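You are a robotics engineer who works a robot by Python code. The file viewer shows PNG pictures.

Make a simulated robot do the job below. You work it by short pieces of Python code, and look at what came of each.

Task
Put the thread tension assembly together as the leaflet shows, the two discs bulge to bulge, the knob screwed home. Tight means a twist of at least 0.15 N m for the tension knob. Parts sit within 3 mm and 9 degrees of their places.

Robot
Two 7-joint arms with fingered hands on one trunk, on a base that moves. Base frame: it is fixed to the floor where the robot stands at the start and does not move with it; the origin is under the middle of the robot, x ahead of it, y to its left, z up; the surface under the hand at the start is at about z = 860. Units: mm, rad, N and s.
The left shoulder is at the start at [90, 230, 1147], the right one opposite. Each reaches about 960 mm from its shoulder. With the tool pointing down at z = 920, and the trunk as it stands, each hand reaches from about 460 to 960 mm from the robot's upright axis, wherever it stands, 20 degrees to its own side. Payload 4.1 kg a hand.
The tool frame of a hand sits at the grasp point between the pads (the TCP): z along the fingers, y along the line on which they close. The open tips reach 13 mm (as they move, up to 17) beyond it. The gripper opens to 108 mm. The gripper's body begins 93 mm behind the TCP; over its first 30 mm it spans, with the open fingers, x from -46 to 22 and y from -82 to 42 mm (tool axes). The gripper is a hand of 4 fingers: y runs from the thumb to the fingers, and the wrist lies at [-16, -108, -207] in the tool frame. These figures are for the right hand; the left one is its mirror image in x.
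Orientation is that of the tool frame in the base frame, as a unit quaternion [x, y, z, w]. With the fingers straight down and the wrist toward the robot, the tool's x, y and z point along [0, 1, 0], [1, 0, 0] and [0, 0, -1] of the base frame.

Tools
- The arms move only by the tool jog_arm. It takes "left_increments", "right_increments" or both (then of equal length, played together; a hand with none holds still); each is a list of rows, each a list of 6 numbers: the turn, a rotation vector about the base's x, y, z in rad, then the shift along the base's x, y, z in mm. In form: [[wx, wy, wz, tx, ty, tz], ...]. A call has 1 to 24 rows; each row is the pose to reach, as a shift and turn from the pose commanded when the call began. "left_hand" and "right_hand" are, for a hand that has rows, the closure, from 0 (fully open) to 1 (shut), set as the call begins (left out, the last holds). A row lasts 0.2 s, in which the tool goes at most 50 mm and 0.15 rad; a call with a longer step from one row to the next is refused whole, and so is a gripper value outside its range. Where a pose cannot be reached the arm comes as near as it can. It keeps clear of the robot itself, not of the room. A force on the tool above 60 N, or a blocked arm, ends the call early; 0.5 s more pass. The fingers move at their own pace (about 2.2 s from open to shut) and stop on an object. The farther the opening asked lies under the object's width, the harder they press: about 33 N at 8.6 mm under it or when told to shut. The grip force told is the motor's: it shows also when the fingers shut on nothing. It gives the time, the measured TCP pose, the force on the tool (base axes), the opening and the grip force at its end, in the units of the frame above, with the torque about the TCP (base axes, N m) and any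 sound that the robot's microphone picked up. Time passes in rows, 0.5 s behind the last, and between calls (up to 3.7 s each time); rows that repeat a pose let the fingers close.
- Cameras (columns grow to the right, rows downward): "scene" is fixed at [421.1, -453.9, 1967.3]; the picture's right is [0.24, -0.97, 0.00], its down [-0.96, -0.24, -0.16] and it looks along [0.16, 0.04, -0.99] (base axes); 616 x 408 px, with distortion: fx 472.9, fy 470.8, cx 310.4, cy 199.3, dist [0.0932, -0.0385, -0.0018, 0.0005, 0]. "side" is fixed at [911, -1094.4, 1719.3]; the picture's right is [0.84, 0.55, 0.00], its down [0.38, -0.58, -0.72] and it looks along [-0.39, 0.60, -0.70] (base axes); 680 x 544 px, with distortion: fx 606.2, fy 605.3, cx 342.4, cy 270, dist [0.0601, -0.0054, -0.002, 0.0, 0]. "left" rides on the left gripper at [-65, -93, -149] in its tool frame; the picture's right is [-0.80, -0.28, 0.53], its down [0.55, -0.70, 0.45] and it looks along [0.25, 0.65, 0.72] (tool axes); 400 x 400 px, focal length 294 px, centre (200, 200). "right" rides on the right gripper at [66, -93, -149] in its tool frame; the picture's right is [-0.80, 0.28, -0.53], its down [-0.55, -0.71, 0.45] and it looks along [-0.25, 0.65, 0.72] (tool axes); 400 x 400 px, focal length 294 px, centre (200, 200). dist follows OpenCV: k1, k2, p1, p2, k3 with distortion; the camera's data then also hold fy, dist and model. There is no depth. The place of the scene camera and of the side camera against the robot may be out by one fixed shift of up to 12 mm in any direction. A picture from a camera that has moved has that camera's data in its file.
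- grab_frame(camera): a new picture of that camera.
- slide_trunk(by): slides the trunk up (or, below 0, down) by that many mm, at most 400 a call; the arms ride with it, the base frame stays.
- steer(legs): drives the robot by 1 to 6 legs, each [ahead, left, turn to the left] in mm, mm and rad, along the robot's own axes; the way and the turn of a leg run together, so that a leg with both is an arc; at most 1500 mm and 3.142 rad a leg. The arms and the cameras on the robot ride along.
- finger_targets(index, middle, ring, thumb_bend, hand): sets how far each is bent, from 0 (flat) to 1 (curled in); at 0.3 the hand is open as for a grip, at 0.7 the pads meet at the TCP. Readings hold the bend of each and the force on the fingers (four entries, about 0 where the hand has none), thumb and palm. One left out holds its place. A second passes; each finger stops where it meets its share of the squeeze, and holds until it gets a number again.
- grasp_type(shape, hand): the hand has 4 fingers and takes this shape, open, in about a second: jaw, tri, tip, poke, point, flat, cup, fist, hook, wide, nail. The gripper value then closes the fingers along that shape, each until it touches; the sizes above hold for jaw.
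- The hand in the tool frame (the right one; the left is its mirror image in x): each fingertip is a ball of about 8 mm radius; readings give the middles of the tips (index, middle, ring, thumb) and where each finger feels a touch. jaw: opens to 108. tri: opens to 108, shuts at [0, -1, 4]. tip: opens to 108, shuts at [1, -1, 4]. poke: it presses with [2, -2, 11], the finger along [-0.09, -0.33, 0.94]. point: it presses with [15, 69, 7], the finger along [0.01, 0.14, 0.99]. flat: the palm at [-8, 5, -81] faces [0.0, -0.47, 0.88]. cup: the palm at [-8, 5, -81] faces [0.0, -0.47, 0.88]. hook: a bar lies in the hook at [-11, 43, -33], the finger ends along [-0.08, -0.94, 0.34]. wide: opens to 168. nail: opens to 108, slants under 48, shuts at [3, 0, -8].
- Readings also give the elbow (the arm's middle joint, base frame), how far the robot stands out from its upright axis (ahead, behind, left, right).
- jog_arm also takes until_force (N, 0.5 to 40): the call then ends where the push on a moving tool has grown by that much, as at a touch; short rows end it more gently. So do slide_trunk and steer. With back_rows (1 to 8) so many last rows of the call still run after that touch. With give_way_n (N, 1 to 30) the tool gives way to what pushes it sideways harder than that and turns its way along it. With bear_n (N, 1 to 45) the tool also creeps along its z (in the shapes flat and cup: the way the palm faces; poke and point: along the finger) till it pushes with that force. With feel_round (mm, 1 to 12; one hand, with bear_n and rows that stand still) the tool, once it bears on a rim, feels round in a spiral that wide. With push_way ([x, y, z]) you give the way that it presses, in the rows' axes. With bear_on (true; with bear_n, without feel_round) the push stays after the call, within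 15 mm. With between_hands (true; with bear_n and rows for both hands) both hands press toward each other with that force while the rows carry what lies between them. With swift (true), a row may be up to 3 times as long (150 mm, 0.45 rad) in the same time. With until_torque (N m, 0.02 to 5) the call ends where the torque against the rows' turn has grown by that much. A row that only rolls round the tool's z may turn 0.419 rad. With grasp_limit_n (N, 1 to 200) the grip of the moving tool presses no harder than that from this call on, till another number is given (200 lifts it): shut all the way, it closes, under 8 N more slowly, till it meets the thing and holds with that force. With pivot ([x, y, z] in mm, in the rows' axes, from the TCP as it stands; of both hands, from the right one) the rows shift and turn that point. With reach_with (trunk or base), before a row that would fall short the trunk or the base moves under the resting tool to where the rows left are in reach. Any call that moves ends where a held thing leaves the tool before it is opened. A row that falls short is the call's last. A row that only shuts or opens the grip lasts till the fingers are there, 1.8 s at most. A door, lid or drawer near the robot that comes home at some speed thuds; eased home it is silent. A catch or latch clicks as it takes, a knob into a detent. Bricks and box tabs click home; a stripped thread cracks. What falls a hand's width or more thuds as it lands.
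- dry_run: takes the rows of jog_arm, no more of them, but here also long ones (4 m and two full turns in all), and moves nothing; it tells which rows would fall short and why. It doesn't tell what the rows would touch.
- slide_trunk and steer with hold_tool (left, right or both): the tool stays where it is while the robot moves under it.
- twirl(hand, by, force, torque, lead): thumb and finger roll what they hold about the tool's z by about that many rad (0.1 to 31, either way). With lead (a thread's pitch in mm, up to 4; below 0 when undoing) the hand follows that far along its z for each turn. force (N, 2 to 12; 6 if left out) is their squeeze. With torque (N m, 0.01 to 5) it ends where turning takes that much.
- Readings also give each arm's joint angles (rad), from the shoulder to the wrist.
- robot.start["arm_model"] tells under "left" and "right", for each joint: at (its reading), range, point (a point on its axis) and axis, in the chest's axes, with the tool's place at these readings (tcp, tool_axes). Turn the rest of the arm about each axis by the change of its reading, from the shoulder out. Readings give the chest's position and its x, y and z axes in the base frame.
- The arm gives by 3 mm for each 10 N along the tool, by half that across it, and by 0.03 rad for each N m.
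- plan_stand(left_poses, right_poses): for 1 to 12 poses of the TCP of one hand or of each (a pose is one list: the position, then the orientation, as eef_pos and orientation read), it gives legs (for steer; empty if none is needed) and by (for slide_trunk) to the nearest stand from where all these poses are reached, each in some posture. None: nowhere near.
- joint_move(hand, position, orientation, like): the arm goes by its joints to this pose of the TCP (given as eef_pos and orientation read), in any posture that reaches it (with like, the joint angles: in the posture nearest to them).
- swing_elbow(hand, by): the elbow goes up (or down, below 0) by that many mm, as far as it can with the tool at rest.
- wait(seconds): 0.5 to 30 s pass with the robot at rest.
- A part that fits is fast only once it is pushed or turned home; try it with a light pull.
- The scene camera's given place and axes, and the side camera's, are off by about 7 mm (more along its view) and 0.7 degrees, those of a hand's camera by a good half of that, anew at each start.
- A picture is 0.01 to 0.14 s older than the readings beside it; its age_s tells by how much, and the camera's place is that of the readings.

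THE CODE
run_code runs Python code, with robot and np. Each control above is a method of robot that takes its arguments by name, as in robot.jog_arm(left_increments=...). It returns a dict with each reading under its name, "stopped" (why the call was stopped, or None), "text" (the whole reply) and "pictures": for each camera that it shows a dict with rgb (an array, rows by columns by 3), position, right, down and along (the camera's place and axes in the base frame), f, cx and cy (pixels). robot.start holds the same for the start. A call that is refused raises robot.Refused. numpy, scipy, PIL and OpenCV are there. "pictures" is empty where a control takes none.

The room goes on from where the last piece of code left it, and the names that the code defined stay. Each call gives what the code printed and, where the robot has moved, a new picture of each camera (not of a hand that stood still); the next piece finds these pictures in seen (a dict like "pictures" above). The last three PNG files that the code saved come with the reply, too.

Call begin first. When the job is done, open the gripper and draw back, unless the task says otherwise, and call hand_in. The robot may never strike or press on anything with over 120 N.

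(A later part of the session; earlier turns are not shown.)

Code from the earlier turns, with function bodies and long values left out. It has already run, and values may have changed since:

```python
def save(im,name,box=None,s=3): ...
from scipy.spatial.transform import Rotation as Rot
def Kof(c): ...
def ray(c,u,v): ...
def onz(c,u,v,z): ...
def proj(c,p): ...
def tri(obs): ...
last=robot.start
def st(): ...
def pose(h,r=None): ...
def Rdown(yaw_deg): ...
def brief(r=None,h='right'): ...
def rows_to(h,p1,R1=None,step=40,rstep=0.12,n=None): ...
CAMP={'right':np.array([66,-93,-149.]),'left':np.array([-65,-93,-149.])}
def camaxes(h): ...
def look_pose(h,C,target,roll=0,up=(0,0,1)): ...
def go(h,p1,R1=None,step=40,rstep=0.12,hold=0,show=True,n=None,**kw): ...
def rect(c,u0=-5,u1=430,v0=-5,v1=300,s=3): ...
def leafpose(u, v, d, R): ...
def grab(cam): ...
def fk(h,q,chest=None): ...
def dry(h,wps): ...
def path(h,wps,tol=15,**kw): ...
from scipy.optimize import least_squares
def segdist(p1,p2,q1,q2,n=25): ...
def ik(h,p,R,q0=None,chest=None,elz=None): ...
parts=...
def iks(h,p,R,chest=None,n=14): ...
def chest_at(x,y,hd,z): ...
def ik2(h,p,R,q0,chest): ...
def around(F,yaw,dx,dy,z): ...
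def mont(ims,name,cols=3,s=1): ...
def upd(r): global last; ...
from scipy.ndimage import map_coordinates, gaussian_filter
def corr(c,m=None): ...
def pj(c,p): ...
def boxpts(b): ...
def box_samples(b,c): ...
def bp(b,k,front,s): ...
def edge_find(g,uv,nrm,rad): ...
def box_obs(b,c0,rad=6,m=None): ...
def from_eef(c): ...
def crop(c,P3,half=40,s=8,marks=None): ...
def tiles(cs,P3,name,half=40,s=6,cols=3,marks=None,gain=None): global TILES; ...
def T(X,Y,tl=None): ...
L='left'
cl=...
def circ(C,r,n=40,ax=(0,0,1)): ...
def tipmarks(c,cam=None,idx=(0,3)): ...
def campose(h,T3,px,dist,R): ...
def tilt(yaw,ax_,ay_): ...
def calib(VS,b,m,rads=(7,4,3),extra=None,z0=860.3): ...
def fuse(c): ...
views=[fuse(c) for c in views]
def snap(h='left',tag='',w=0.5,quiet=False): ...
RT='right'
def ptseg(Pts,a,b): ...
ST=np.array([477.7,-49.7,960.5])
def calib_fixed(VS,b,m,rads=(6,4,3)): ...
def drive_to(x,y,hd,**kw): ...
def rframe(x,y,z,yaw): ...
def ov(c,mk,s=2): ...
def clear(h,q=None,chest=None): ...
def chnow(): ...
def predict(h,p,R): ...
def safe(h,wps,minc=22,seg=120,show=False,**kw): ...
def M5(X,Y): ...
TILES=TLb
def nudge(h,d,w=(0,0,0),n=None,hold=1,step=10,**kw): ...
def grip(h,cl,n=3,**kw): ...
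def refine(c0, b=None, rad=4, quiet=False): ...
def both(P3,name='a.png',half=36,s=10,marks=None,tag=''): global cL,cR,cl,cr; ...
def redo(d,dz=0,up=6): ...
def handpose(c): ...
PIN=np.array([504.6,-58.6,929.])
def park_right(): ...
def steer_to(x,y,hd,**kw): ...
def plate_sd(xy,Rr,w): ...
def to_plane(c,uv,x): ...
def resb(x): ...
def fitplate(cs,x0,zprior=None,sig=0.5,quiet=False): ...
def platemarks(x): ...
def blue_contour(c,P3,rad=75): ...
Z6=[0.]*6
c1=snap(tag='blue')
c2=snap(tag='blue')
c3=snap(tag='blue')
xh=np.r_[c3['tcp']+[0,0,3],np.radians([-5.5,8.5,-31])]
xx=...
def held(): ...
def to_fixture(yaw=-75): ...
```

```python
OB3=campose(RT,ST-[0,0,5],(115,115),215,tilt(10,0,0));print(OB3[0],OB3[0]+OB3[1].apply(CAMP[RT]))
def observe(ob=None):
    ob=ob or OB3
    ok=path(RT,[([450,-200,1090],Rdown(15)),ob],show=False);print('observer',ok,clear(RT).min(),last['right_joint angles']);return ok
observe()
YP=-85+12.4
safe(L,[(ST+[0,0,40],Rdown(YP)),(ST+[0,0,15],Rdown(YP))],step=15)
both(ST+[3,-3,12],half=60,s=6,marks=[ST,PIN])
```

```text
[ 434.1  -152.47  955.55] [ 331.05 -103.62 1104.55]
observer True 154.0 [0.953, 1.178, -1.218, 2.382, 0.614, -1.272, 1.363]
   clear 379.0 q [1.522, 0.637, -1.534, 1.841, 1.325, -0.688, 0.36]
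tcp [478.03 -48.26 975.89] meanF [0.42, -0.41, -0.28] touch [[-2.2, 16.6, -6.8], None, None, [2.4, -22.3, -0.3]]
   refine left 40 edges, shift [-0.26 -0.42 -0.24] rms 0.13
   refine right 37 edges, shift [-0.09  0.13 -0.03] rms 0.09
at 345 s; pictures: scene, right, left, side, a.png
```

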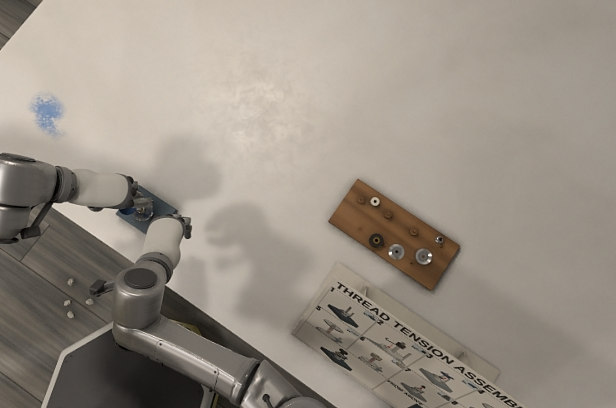

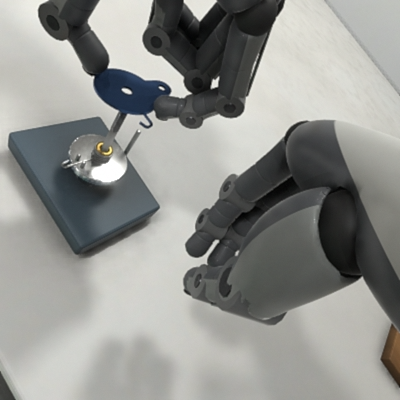

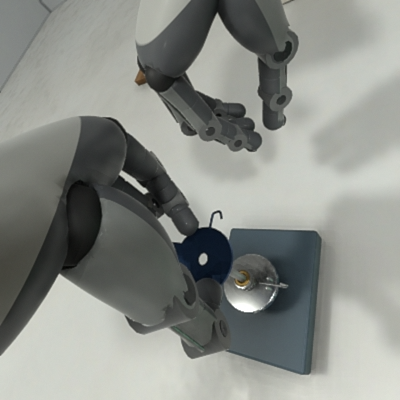

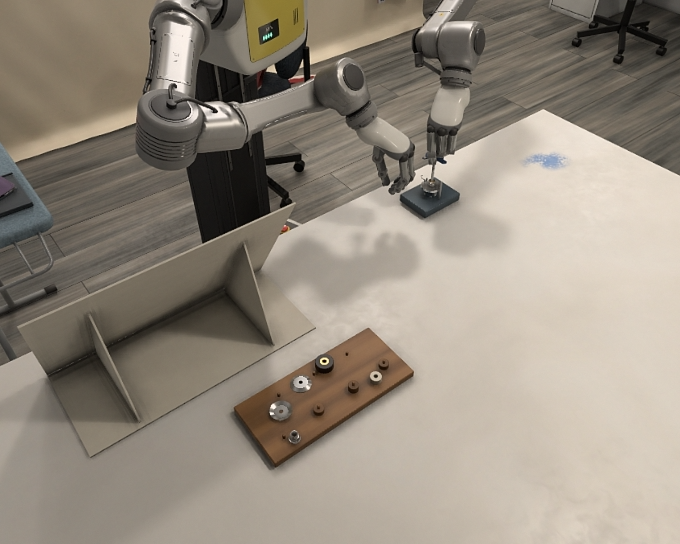

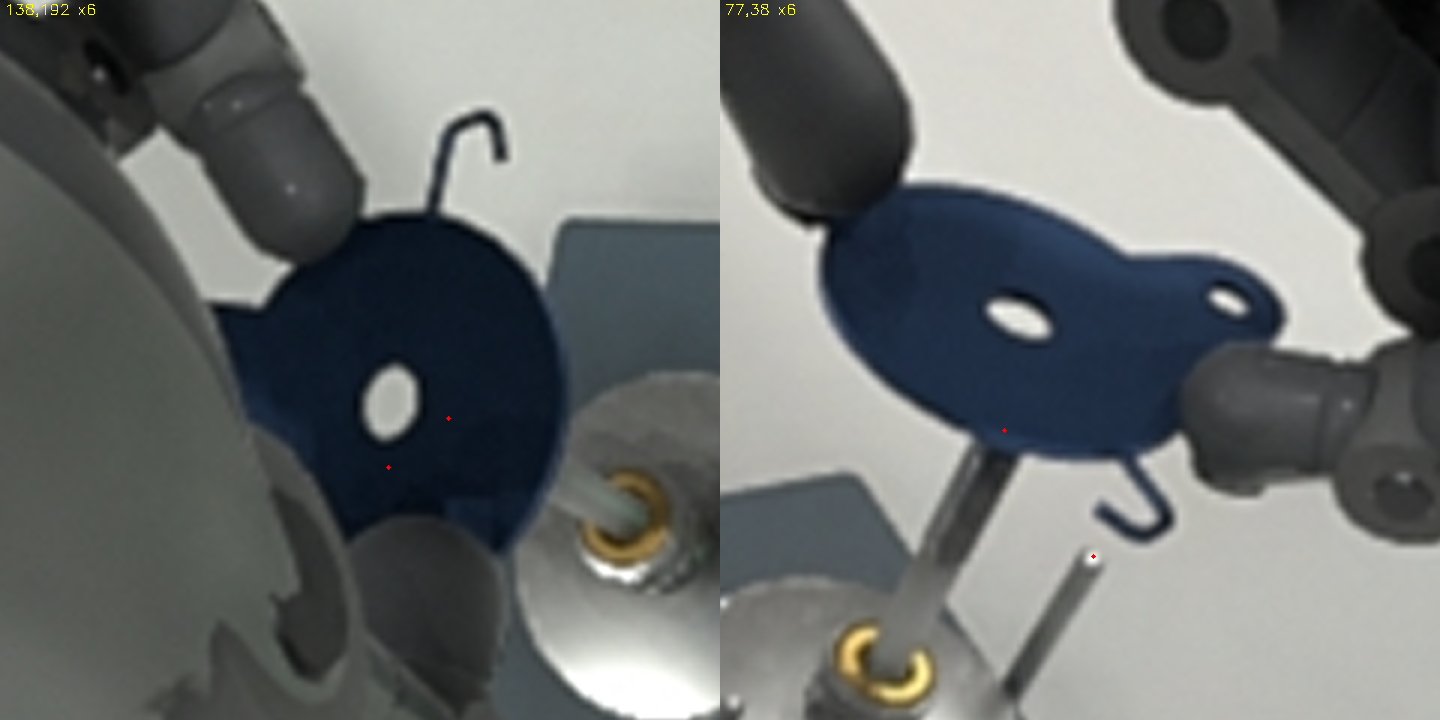

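```python
hole,e=tri([T(390,402),T(1020,318)]);print('hole',hole,e,'rel',hole-ST)
ptsL=[(400,213),(470,222),(520,262),(555,325),(567,395),(558,470),(535,520),(285,275),(265,308),(220,304)]
ptsR=[(821,265),(835,320),(880,377),(950,422),(1020,450),(1090,460),(1150,448),(930,183),(1000,192),(1070,220),(1125,255),(1200,256),(1260,278),(1284,315)]
def fitman(hole,pls,lug=None,x0=(0,0,-18.6)):
    def f(y):
        x=np.r_[hole,y[:3]];out=[]
        for pl in pls:
            c=T(*pl[0])[0];uv=np.array([T(*p)[1:] for p in pl]);out.append(plate_sd(to_plane(c,uv,x),20.4+y[3],7.25+y[3]))
        if lug: out.append((to_plane(T(*lug)[0],np.array([T(*lug)[1:]]),x)[0]-[28.5,0])*2)
        return np.concatenate(out)
    s=least_squares(f,np.r_[np.radians(x0),0]);print('tilt',np.degrees(s.x[:2]),'yaw',np.degrees(s.x[2]),s.x[3],np.std(s.fun));return np.r_[hole,s.x[:3]]
xp=fitman(hole,[ptsL,ptsR],(1228,300))
print('hook',tri([T(450,132),T(1170,515)])[0]-hole,tri([T(503,158),T(1099,510)])[0]-hole, 'lug',platemarks(xp)[3]-hole)
print('hole in tool',cl['R'].inv().apply(hole-handpose(cl)))
```

```text
hole [475.9  -46.43 975.58] [0.0, 0.0] rel [-1.8   3.27 15.08]
tilt [-6.05  0.56] yaw -22.074848288110147 -0.2337129049583764 0.3008500752544881
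hook [-11.06 -26.18   3.73] [-16.73 -21.43   3.08] lug [ 26.42 -10.66   0.87]
hole in tool [-1.04 -2.74  0.08]
at 345 s; pictures: none, as the robot has not moved
```

```python
w=(Rot.from_euler('z',3.5,degrees=True)*Rot.from_rotvec([-xp[3],-xp[4],0])).as_rotvec()
nudge(L,(ST-hole)*[1,1,0]+[0,0,-9],w=w,n=4,pivot=list(hole-handpose(cl)))
both(ST+[3,-3,6],half=60,s=6,marks=[ST+[0,0,6],PIN]+platemarks(np.r_[ST+[0,0,6],0,0,np.radians(-18.6)]))
```

```text
tcp [479.39 -51.46 967.9 ] meanF [0.28, -0.03, -0.41] touch [[-2.4, 17.2, -6.4], None, None, [2.1, -21.9, -0.6]]
   refine left 40 edges, shift [-0.43  0.04  0.2 ] rms 0.11
   refine right 37 edges, shift [-0.12  0.1  -0.03] rms 0.11
at 346 s; pictures: scene, left, side, a.png
```

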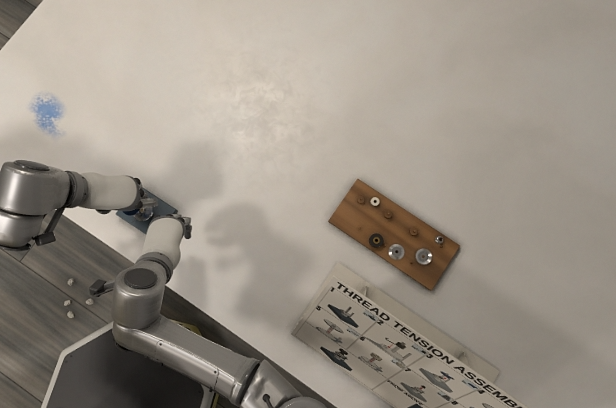

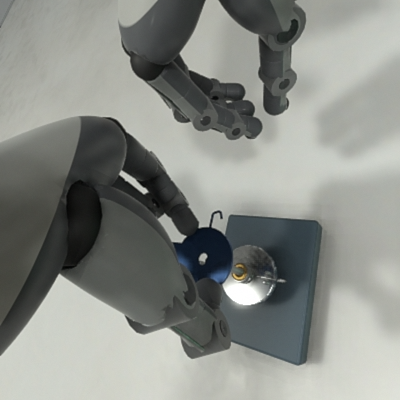

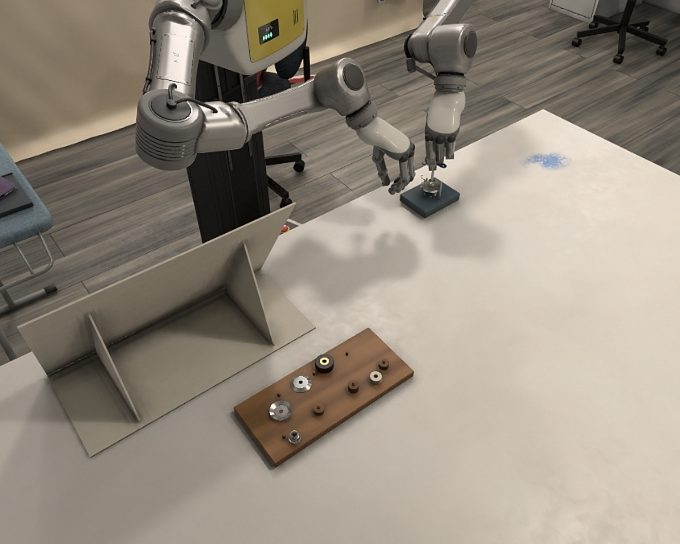

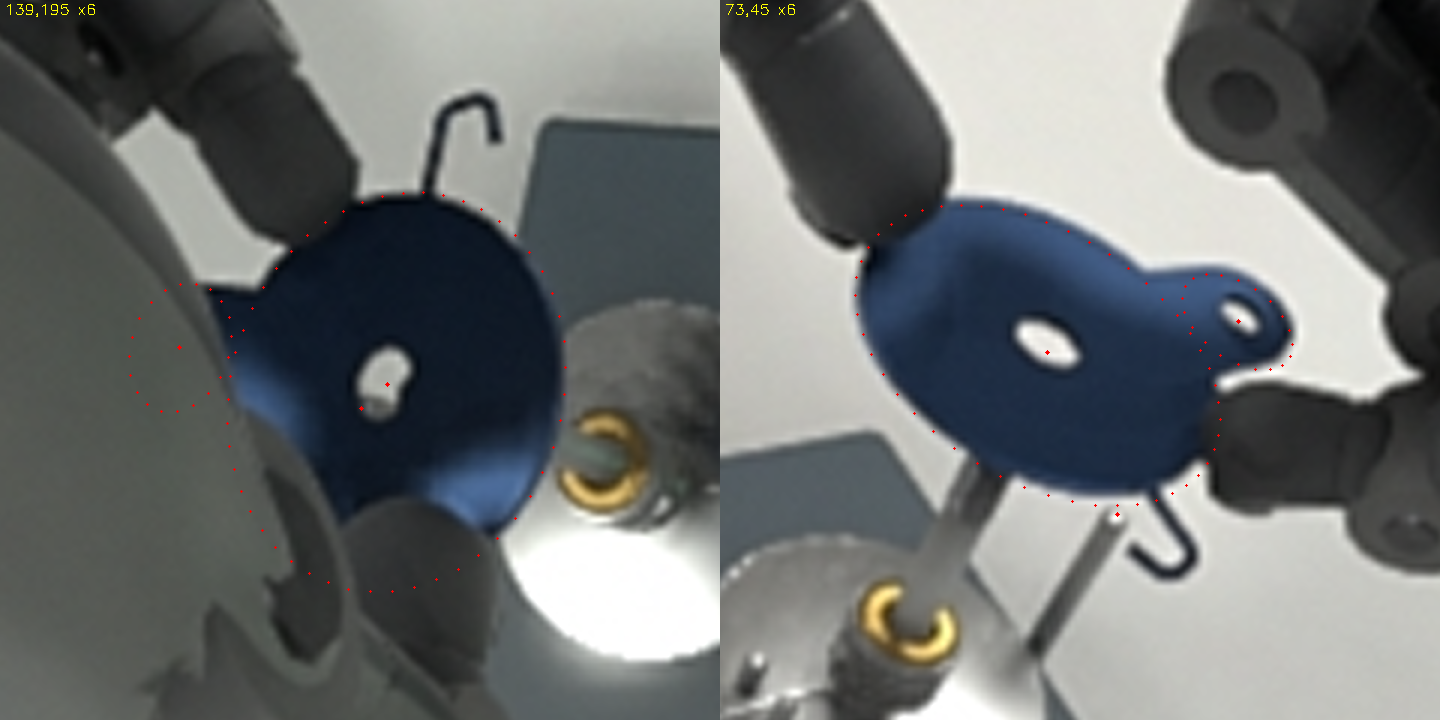

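```python
hole,e=tri([T(384,384),T(1047,344)]);print('hole rel',hole-ST,e)
nudge(L,(ST-hole)*[.7,.7,0]+[0,0,-2],hold=0)
r=nudge(L,[0,0,-14],step=1,hold=0,until_force=1.5);brief(h=L)
both(ST+[3,-3,-9],half=60,s=6,marks=[ST,PIN])
```

```text
hole rel [-0.38  0.28  7.16] [0.0, 0.0]
t=350.1 stop=None p=[478.9 -52.2 953.1] yaw=-69.1 z=[0.006, 0.111, -0.994] F=[0.2, 0.8, 0.0] T=[0.01, 0.03, 0.01] open=33.0 gf=3.2 ff=[2.2, 0.0, 0.0, 0.0, 2.5, 0.0] elbow=[345.0, 346.6, 1253.8]
tcp [479.09 -52.31 952.91] meanF [0.25, 0.19, -0.25] touch [[-1.6, 17.5, -6.3], None, None, [2.0, -21.8, -0.2]]
   refine left 39 edges, shift [ 0.13 -0.07  0.09] rms 0.13
   refine right 34 edges, shift [-0.15  0.14 -0.03] rms 0.1
at 351 s; pictures: scene, left, side, a.png
```

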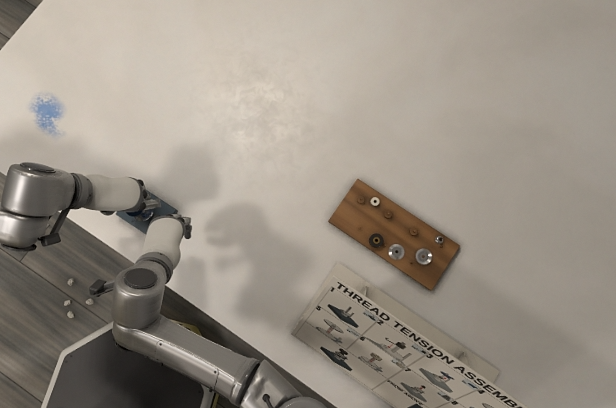

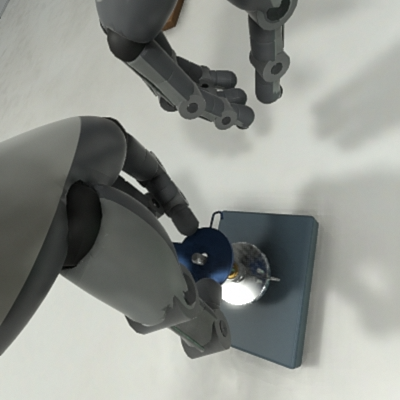

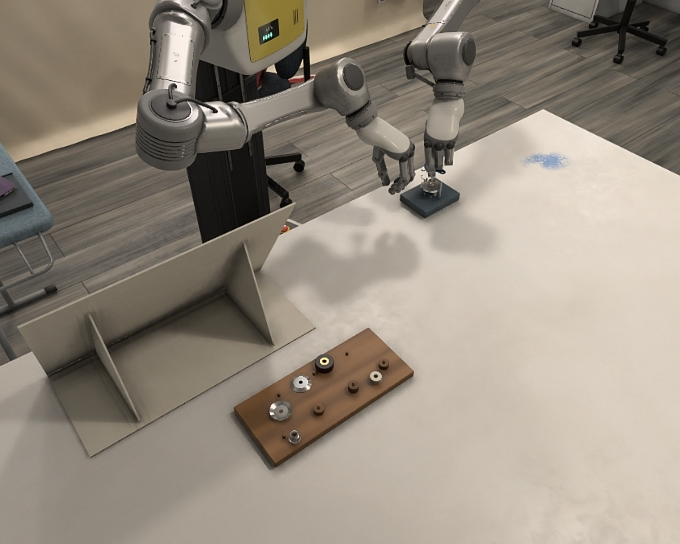

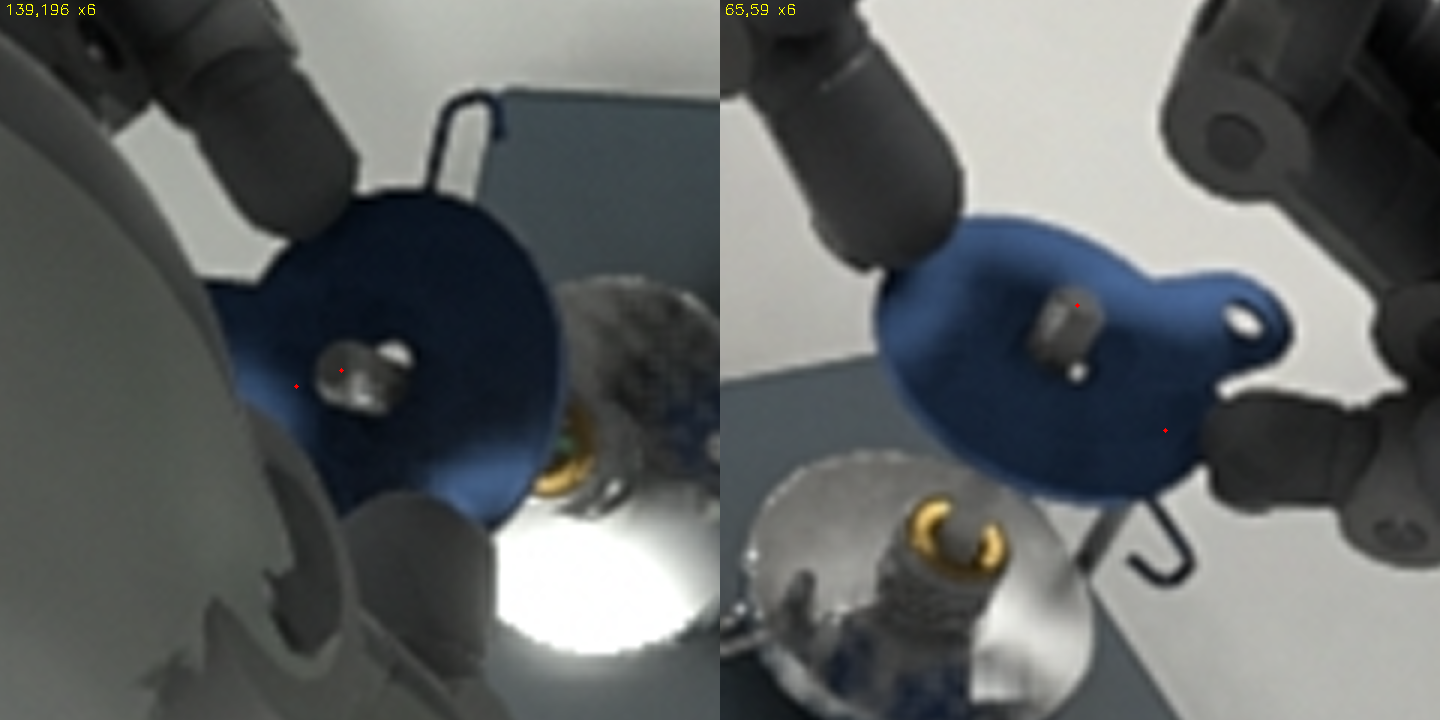

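```python
r=nudge(L,[0.1,0.4,-20],step=2,hold=0,until_force=1.5);brief(h=L)
zp=last['left_eef_pos'][2]-0.3
both(PIN+[-10,0,3],half=45,s=8,marks=[PIN]+platemarks(np.r_[ST[:2],zp,0,0,np.radians(-18.4)]))
```

```text
>> stopped in row 5 (left hand): the held thing left the tool; the commanded pose is now the measured one
t=352.1 stop=stopped in row 5 (left hand): the held thing left the tool; the commanded pose is now the measured one p=[479.7 -51.7 946.5] yaw=-69.2 z=[0.008, 0.111, -0.994] F=[0.3, 0.0, 1.5] T=[0.0, 0.03, 0.01] open=18.9 gf=0.0 ff=[0.0, 0.1, 0.1, 0.0, 0.0, 0.0] elbow=[345.8, 349.7, 1250.5]
tcp [479.89 -51.53 946.41] meanF [-0.16, 0.14, -0.06] touch [[-1.3, 0.3, -6.7], None, None, [-0.8, -5.5, -8.7]]
   refine left 46 edges, shift [-0.56 -0.78  0.44] rms 0.13
   refine right 37 edges, shift [-0.04  0.24 -0.05] rms 0.32
at 353 s; pictures: scene, left, side, a.png
```

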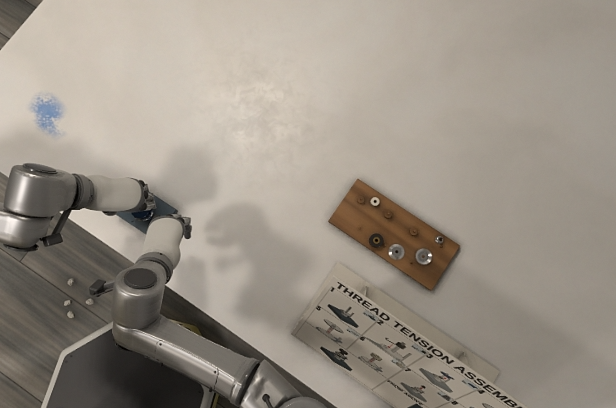

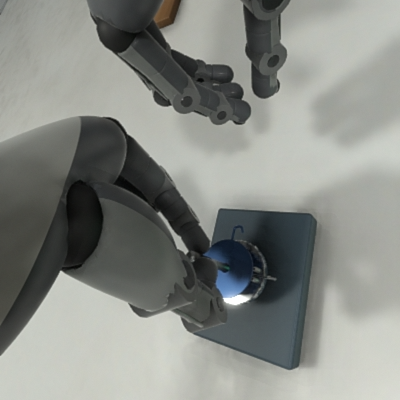

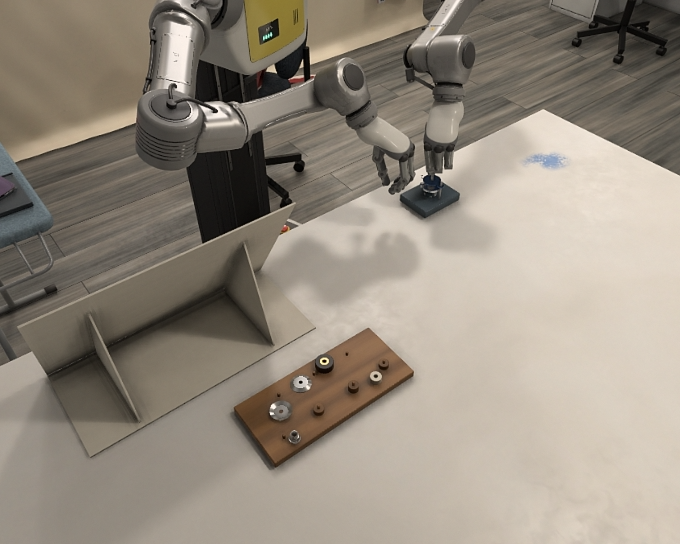

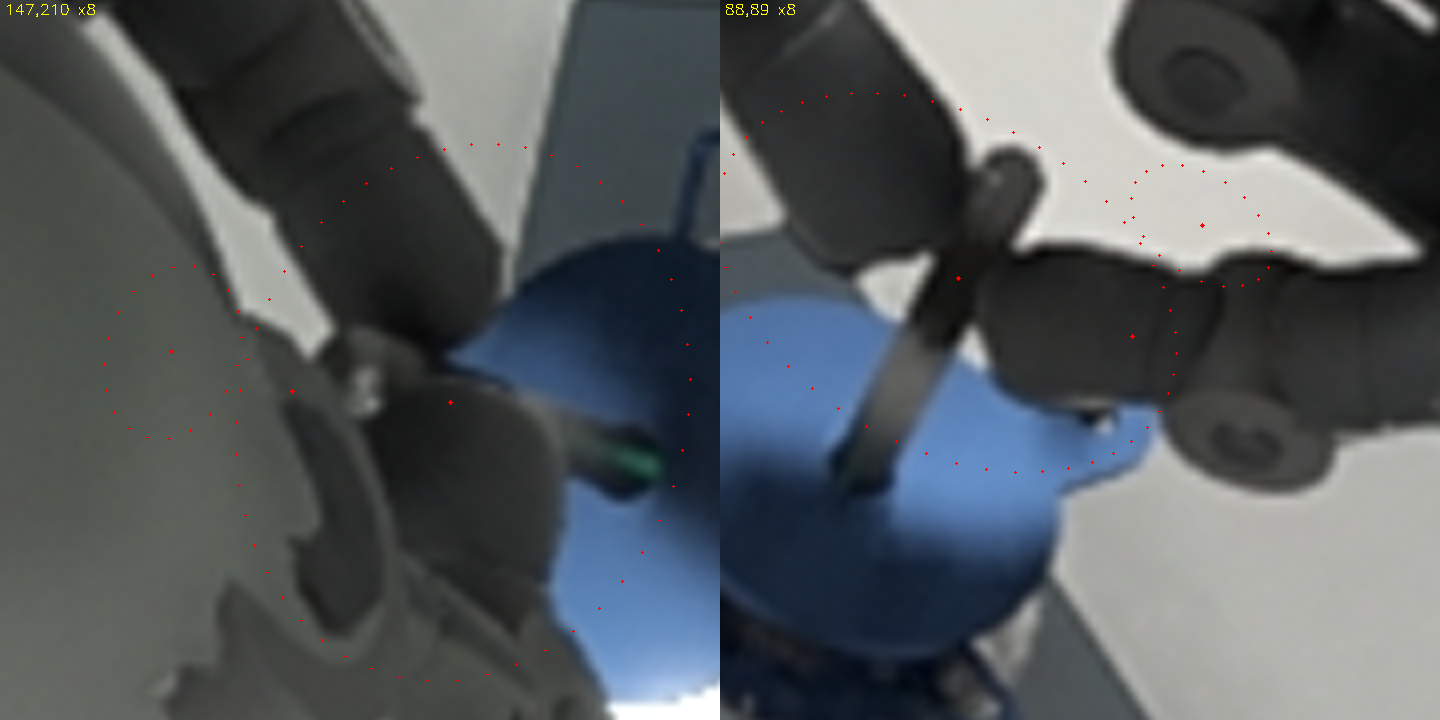

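```python
grip(L,0.68,n=5)
nudge(L,[0,0,35],step=7,until_force=4);brief(h=L)
safe(L,[([520,10,990],Rdown(-80))])
both(ST*[1,1,0]+[5,-5,918],half=55,s=6.5.__int__(),marks=[PIN,ST]+platemarks(np.r_[ST[:2],916.5,0,0,np.radians(-18.4)]))
```

```text
grip 0.68 open 35.2 gf 0.1 ff [0.1, 0.1, 0.1, 0.0, 0.0, 0.0] tips [-0.7, 24.7, -7.5] [1.5, -26.5, -9.2] F [0.1, -0.1, 0.0]
t=356.4 stop=None p=[479.  -52.8 982.8] yaw=-69.2 z=[0.008, 0.111, -0.994] F=[-0.2, 0.2, 0.1] T=[0.02, -0.02, -0.02] open=35.2 gf=0.1 ff=[0.1, 0.0, 0.0, 0.0, 0.1, 0.0] elbow=[343.3, 348.6, 1273.4]
   clear 448.0 q [1.489, 0.723, -1.436, 1.723, 1.682, -0.749, -0.152]
tcp [517.6   10.73 988.01] meanF [0.58, -0.16, -0.01] touch None
   refine left 50 edges, shift [ 0.81  0.79 -0.3 ] rms 0.35
   refine right 38 edges, shift [-0.27  0.25  0.17] rms 0.43
at 358 s; pictures: scene, left, side, a.png
```

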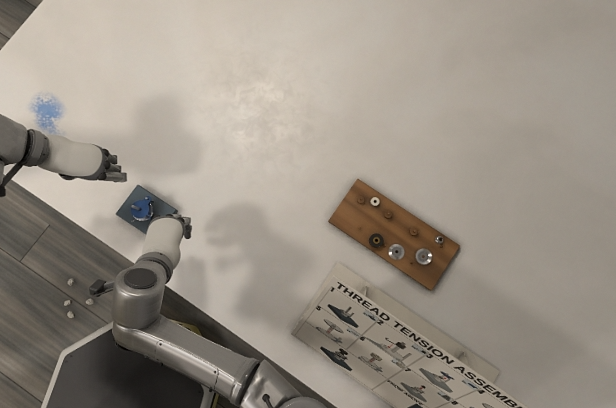

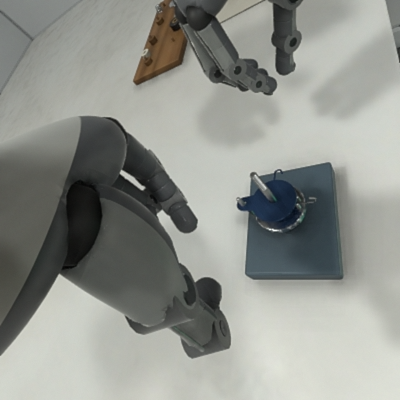

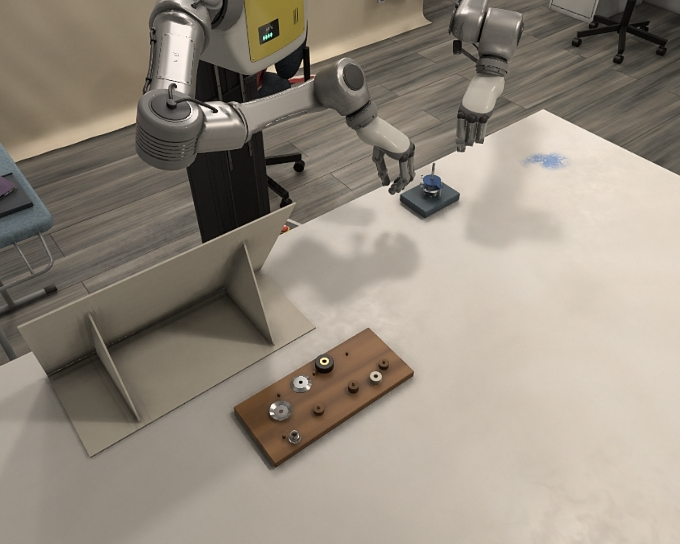

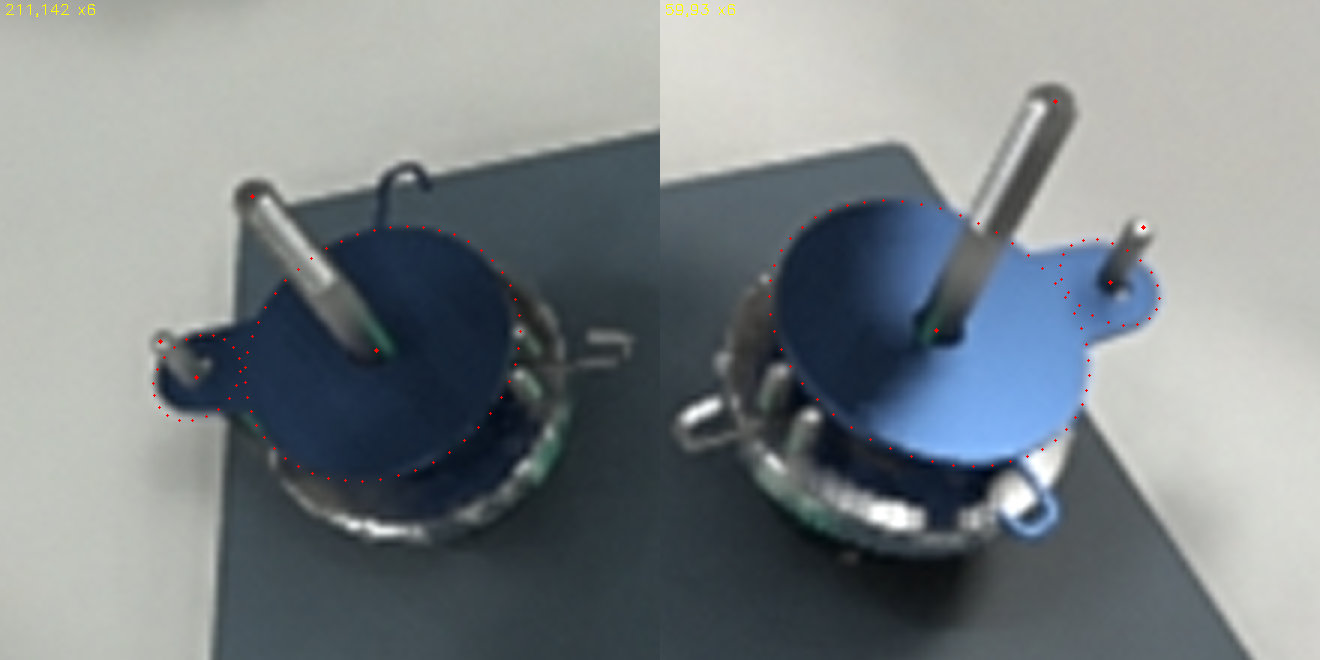

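```python
def to_tray():
    if not park_right(): return False
    if not safe(L,[([570,0,1040],Rdown(-75))]): return False
    steer_to(-85,10,-45,hold_tool='left')
    if not safe(L,[([615,-330,1030],Rdown(-85))]): return False
    steer_to(-15,-45,-86,hold_tool='left');print(clear(L),clear(RT));return True
to_tray()
n1=len(views)
for p,yaw in [([600,-550,935],-85),([610,-640,925],-135),([575,-610,925],-100),([580,-665,925],-110)]:
    if not safe(L,[(p,Rdown(yaw))]): break
    snap(tag='discs')
DV=views[n1:]
tiles(DV,np.array([534,-626,875.]),'a.png',45,8,2,gain=0.8);TD1=TILES
tiles(DV,np.array([538,-686,875.]),'b.png',45,8,2,gain=0.8);TD2=TILES
```

```text
right parked True [1.494, 1.496, -0.922, 2.241, 1.555, -1.349, 0.911]
   clear 455.0 q [1.571, 0.654, -1.381, 1.513, 1.801, -0.85, -0.201]
base [-90.6, 9.8, -0.775] None left tcp [570.3, 8.1, 1038.9] [1.285, 2.023, -1.52, 2.302, 1.724, -0.557, -0.017]
   clear 192.0 q [1.421, 1.141, -1.426, 1.667, 1.595, -0.754, 0.138]
base [-12.9, -46.2, -1.494] None left tcp [617.8, -330.0, 1025.4] [1.121, 2.426, -1.705, 2.335, 1.581, -0.342, 0.197]
[365. 280. 271. 197. 267.] [626. 670. 661. 535. 628.]
   clear 78.0 q [1.157, 1.803, -1.756, 1.969, 0.942, -0.361, 0.935]
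105 left discs tcp [ 599.11 -549.79  939.31] reading-fused [ 0.19 -0.41  0.19]
   clear 171.0 q [1.148, 1.41, -1.438, 1.176, 2.438, -0.923, -1.199]
106 left discs tcp [ 608.77 -640.14  922.77] reading-fused [0.13 0.24 0.03]
   clear 55.0 q [1.527, 1.611, -2.094, 1.806, 1.499, -0.258, 0.312]
107 left discs tcp [ 576.16 -609.95  926.46] reading-fused [ 0.24 -0.25  0.44]
   clear 89.0 q [1.365, 1.464, -1.775, 1.494, 2.122, -0.468, -0.426]
108 left discs tcp [ 580.46 -666.97  924.06] reading-fused [ 0.94  0.07 -0.56]
at 391 s; pictures: scene, right, left, side, a.png, b.png
```

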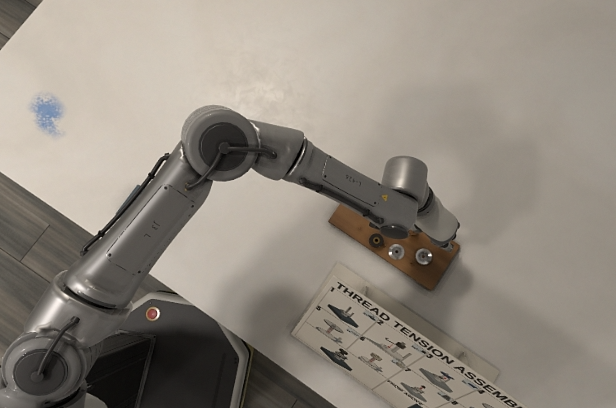

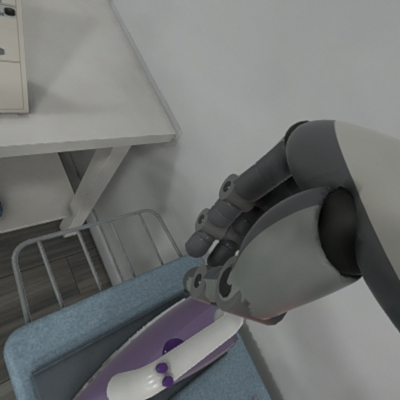

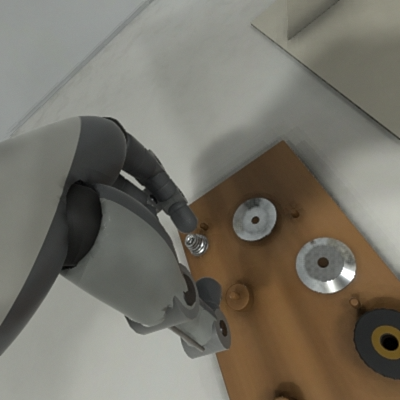

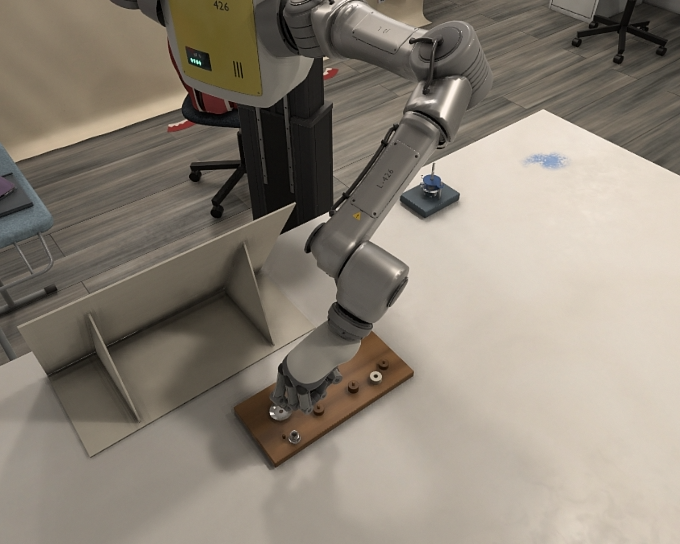

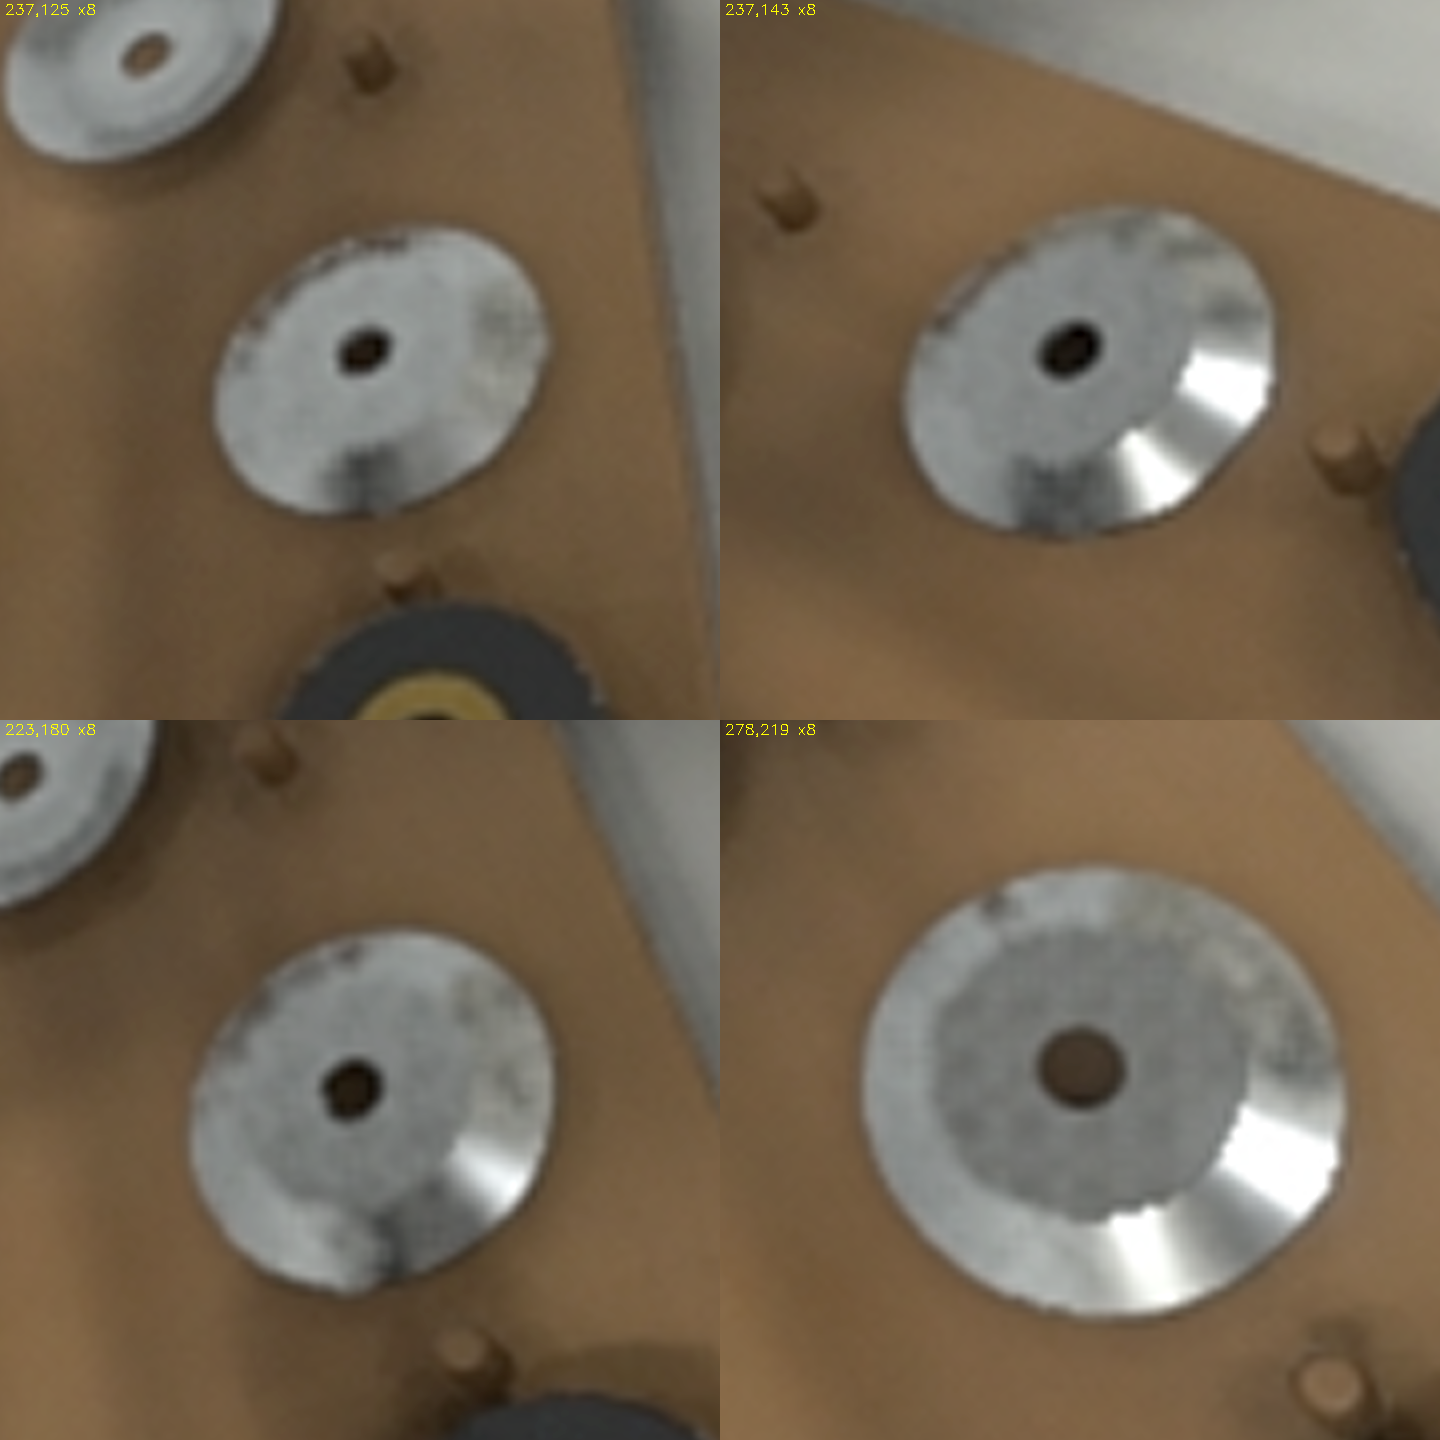

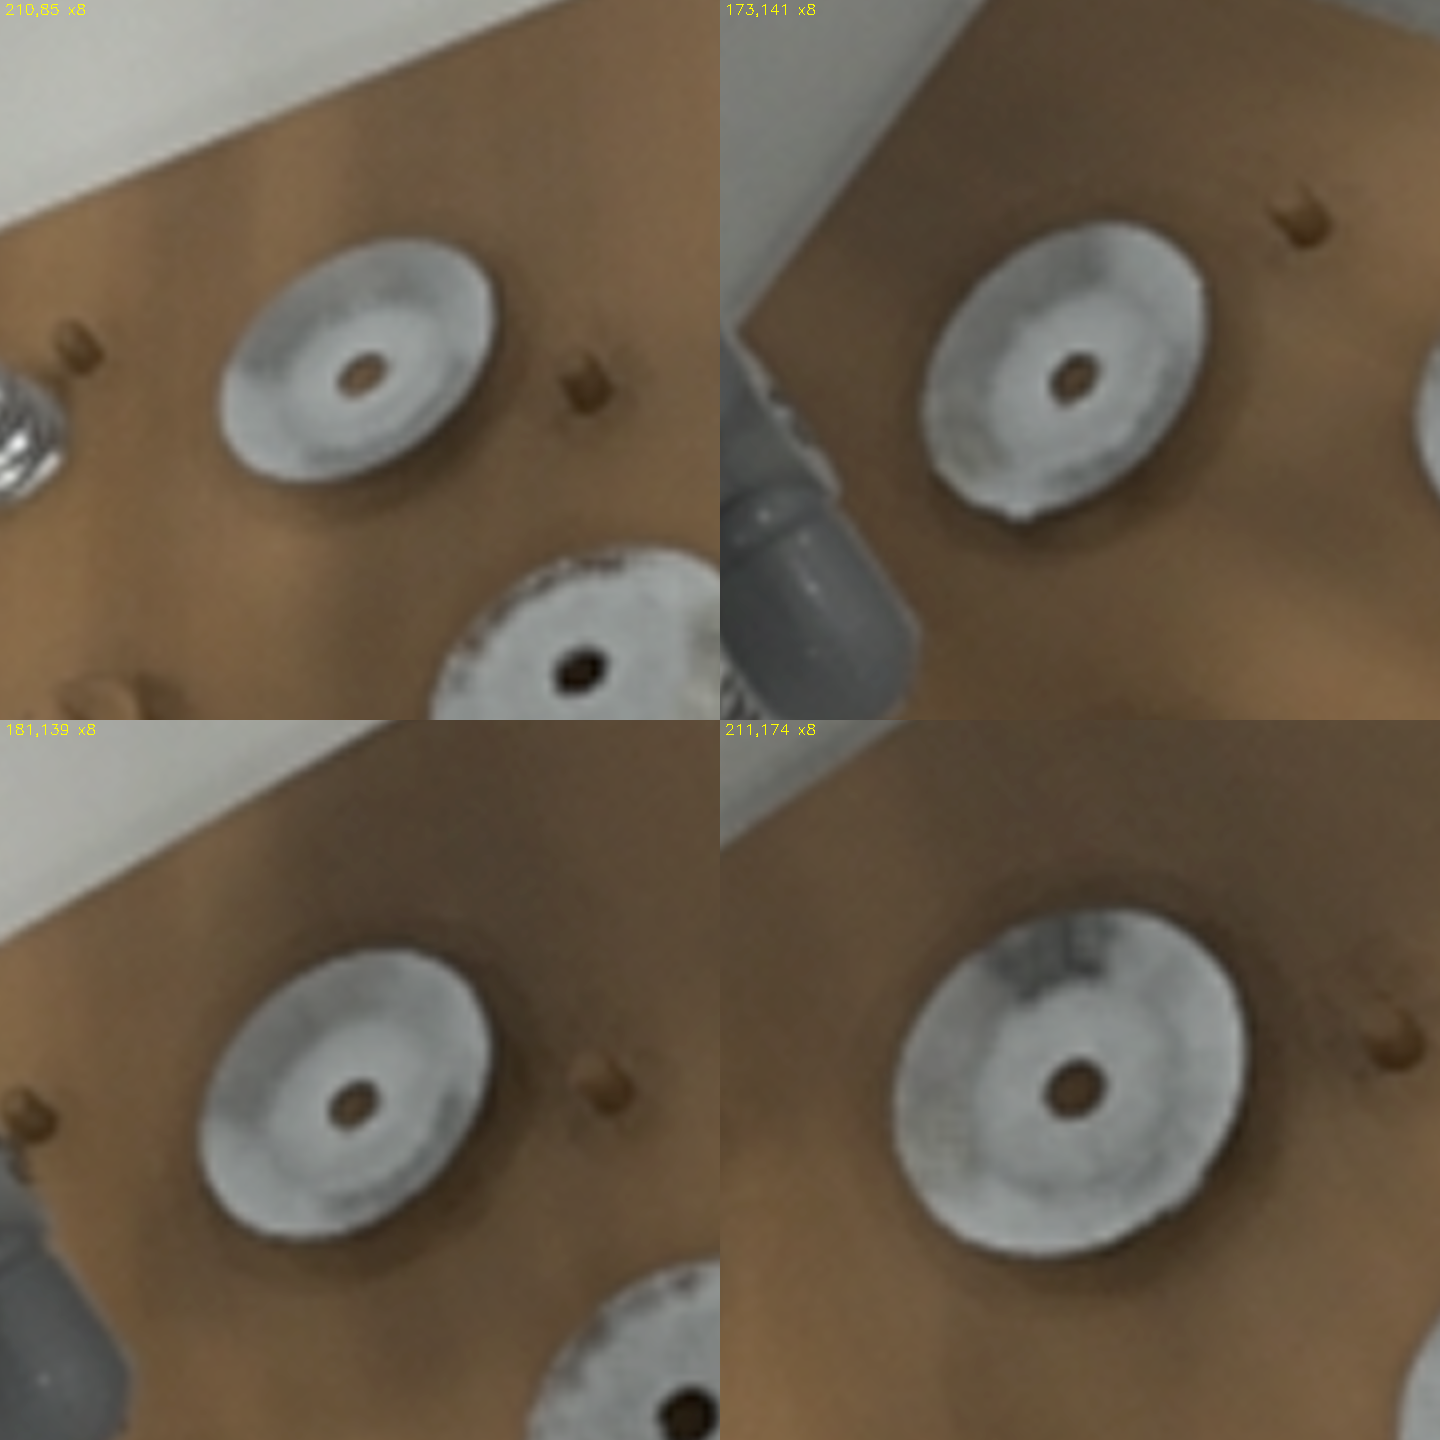

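```python
def gray_contour(c,P3,R,z):
    # radial search for the edge between metal and brown tray
    cc=corr(c);im=cc['rgb'].astype(float);g=gaussian_filter((im[...,0]-im[...,2])/(im.sum(2)+30),0.6);out=[]
    for a in np.linspace(0,2*np.pi,48,endpoint=False):
        rr=np.linspace(R-4,R+4,65);pts=np.c_[P3[0]+rr*np.cos(a),P3[1]+rr*np.sin(a),np.full(65,z)]
        uv=pj(cc,pts);v=map_coordinates(g,[uv[:,1],uv[:,0]],order=1);i=np.where(v>0.07)[0]
        if len(i) and i[0]>2: out.append(uv[i[0]])
    return np.array(out)
def fitcirc(cs,P3,R,z):
    CT=[gray_contour(c,P3,R,z) for c in cs]
    def f(x):
        return np.concatenate([np.linalg.norm(to_plane(corr(c),uv,np.r_[x[:3],0,0,0]),axis=1)-x[3] for c,uv in zip(cs,CT)])
    s=least_squares(f,np.r_[P3[:2],z,R],loss='soft_l1',f_scale=.4);print('circle',s.x,np.std(s.fun));return s.x
TILES=TD1
h1,e=tri([T(364,352),T(1069,350),T(352,1090),T(1080,1068)]);print('d1 hole',h1,e)
r1=fitcirc(DV,h1,18,873)
print('knob peg top',tri([T(395,570),T(1335,443),T(465,1345),T(1328,1387)]))
TILES=TD2
h2,e=tri([T(362,375),T(1074,380),T(352,1104),T(1075,1088)]);print('d2 hole',h2,e)
r2=fitcirc(DV,h2,18,877)
print('d peg top',tri([T(577,368),T(1290,205),T(597,1070),T(1385,1022)]))
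print('cone peg top',tri([T(72,337),T(20,1105)]),tri([M5(133,188),M5(648,149),M5(1046,226),M5(141,1040),M5(590,1008)]))
print(parts)
```

```text
d1 hole [ 533.97 -626.02  876.62] [0.5, 0.6, 1.2, 0.5]
circle [ 533.95 -626.15  872.46   18.06] 0.6383065864973019
knob peg top (array([ 541.46, -598.52,  878.09]), [0.2, 0.4, 0.7, 0.3])
d2 hole [ 539.26 -687.04  873.33] [0.4, 0.4, 1.2, 0.7]
circle [ 538.82 -687.44  875.89   18.49] 0.6417546701040665
d peg top (array([ 517.43, -664.6 ,  876.82]), [0.2, 0.6, 1.1, 0.6])
cone peg top (array([ 569.69, -714.21,  882.17]), [0.7, 0.7]) (array([ 571.05, -719.83,  878.61]), [0.2, 1.4, 1.1, 0.4, 1.6])
{'check': array([ 598.19, -622.67,  884.78]), 'blue': array([ 577.67, -514.6 ,  871.28]), 'd1': array([ 533.71, -626.08,  876.53]), 'd2': array([ 538.87, -686.39,  874.22]), 'cream': array([ 634.  , -551.78,  881.2 ]), 'cone': array([ 584.74, -711.66,  886.51]), 'knob': array([ 545.92, -574.55,  885.95]), 'lug': array([ 602.06, -529.67,  869.37]), 'trayc1': array([ 468.81, -721.68,  869.17]), 'trayc2': array([ 584.44, -761.83,  870.53]), 'trayc3': array([ 679.97, -500.79,  866.46]), 'trayc4': array([ 564.52, -460.91,  853.2 ])}
at 391 s; pictures: none, as the robot has not moved
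```

```python
D1=np.array([534.0,-626.1,876.6]);YD=-140
grip(L,0.58)
def hover(P3,yaw,z,off=(0.3,-0.5)):
    R=Rdown(yaw);return (P3*[1,1,0]-R.apply([off[0],off[1],0])+[0,0,z],R)
safe(L,[([575,-640,935],Rdown(-130)),hover(D1,YD,915),hover(D1,YD,897)])
c=snap(tag='d1');print(last['left_opening'],clear(L))
tiles([c],D1,'a.png',70,6,1,[circ(D1-[0,0,4],18),D1]+tipmarks(c))
```

```text
grip 0.58 open 45.3 gf 0.2 ff [0.0, 0.0, 0.0, 0.1, 0.0, 0.0] tips [0.2, 30.0, -7.9] [0.8, -31.3, -8.7] F [0.3, 0.1, -0.7]
   clear 101.0 q [1.182, 1.445, -1.524, 1.454, 2.386, -0.764, -1.108]
109 left d1 tcp [ 532.9  -624.79  897.4 ] reading-fused [-0.   -0.61 -0.8 ]
45.4 [233. 110. 100. 144. 126.]
at 396 s; pictures: scene, left, side, a.png
```

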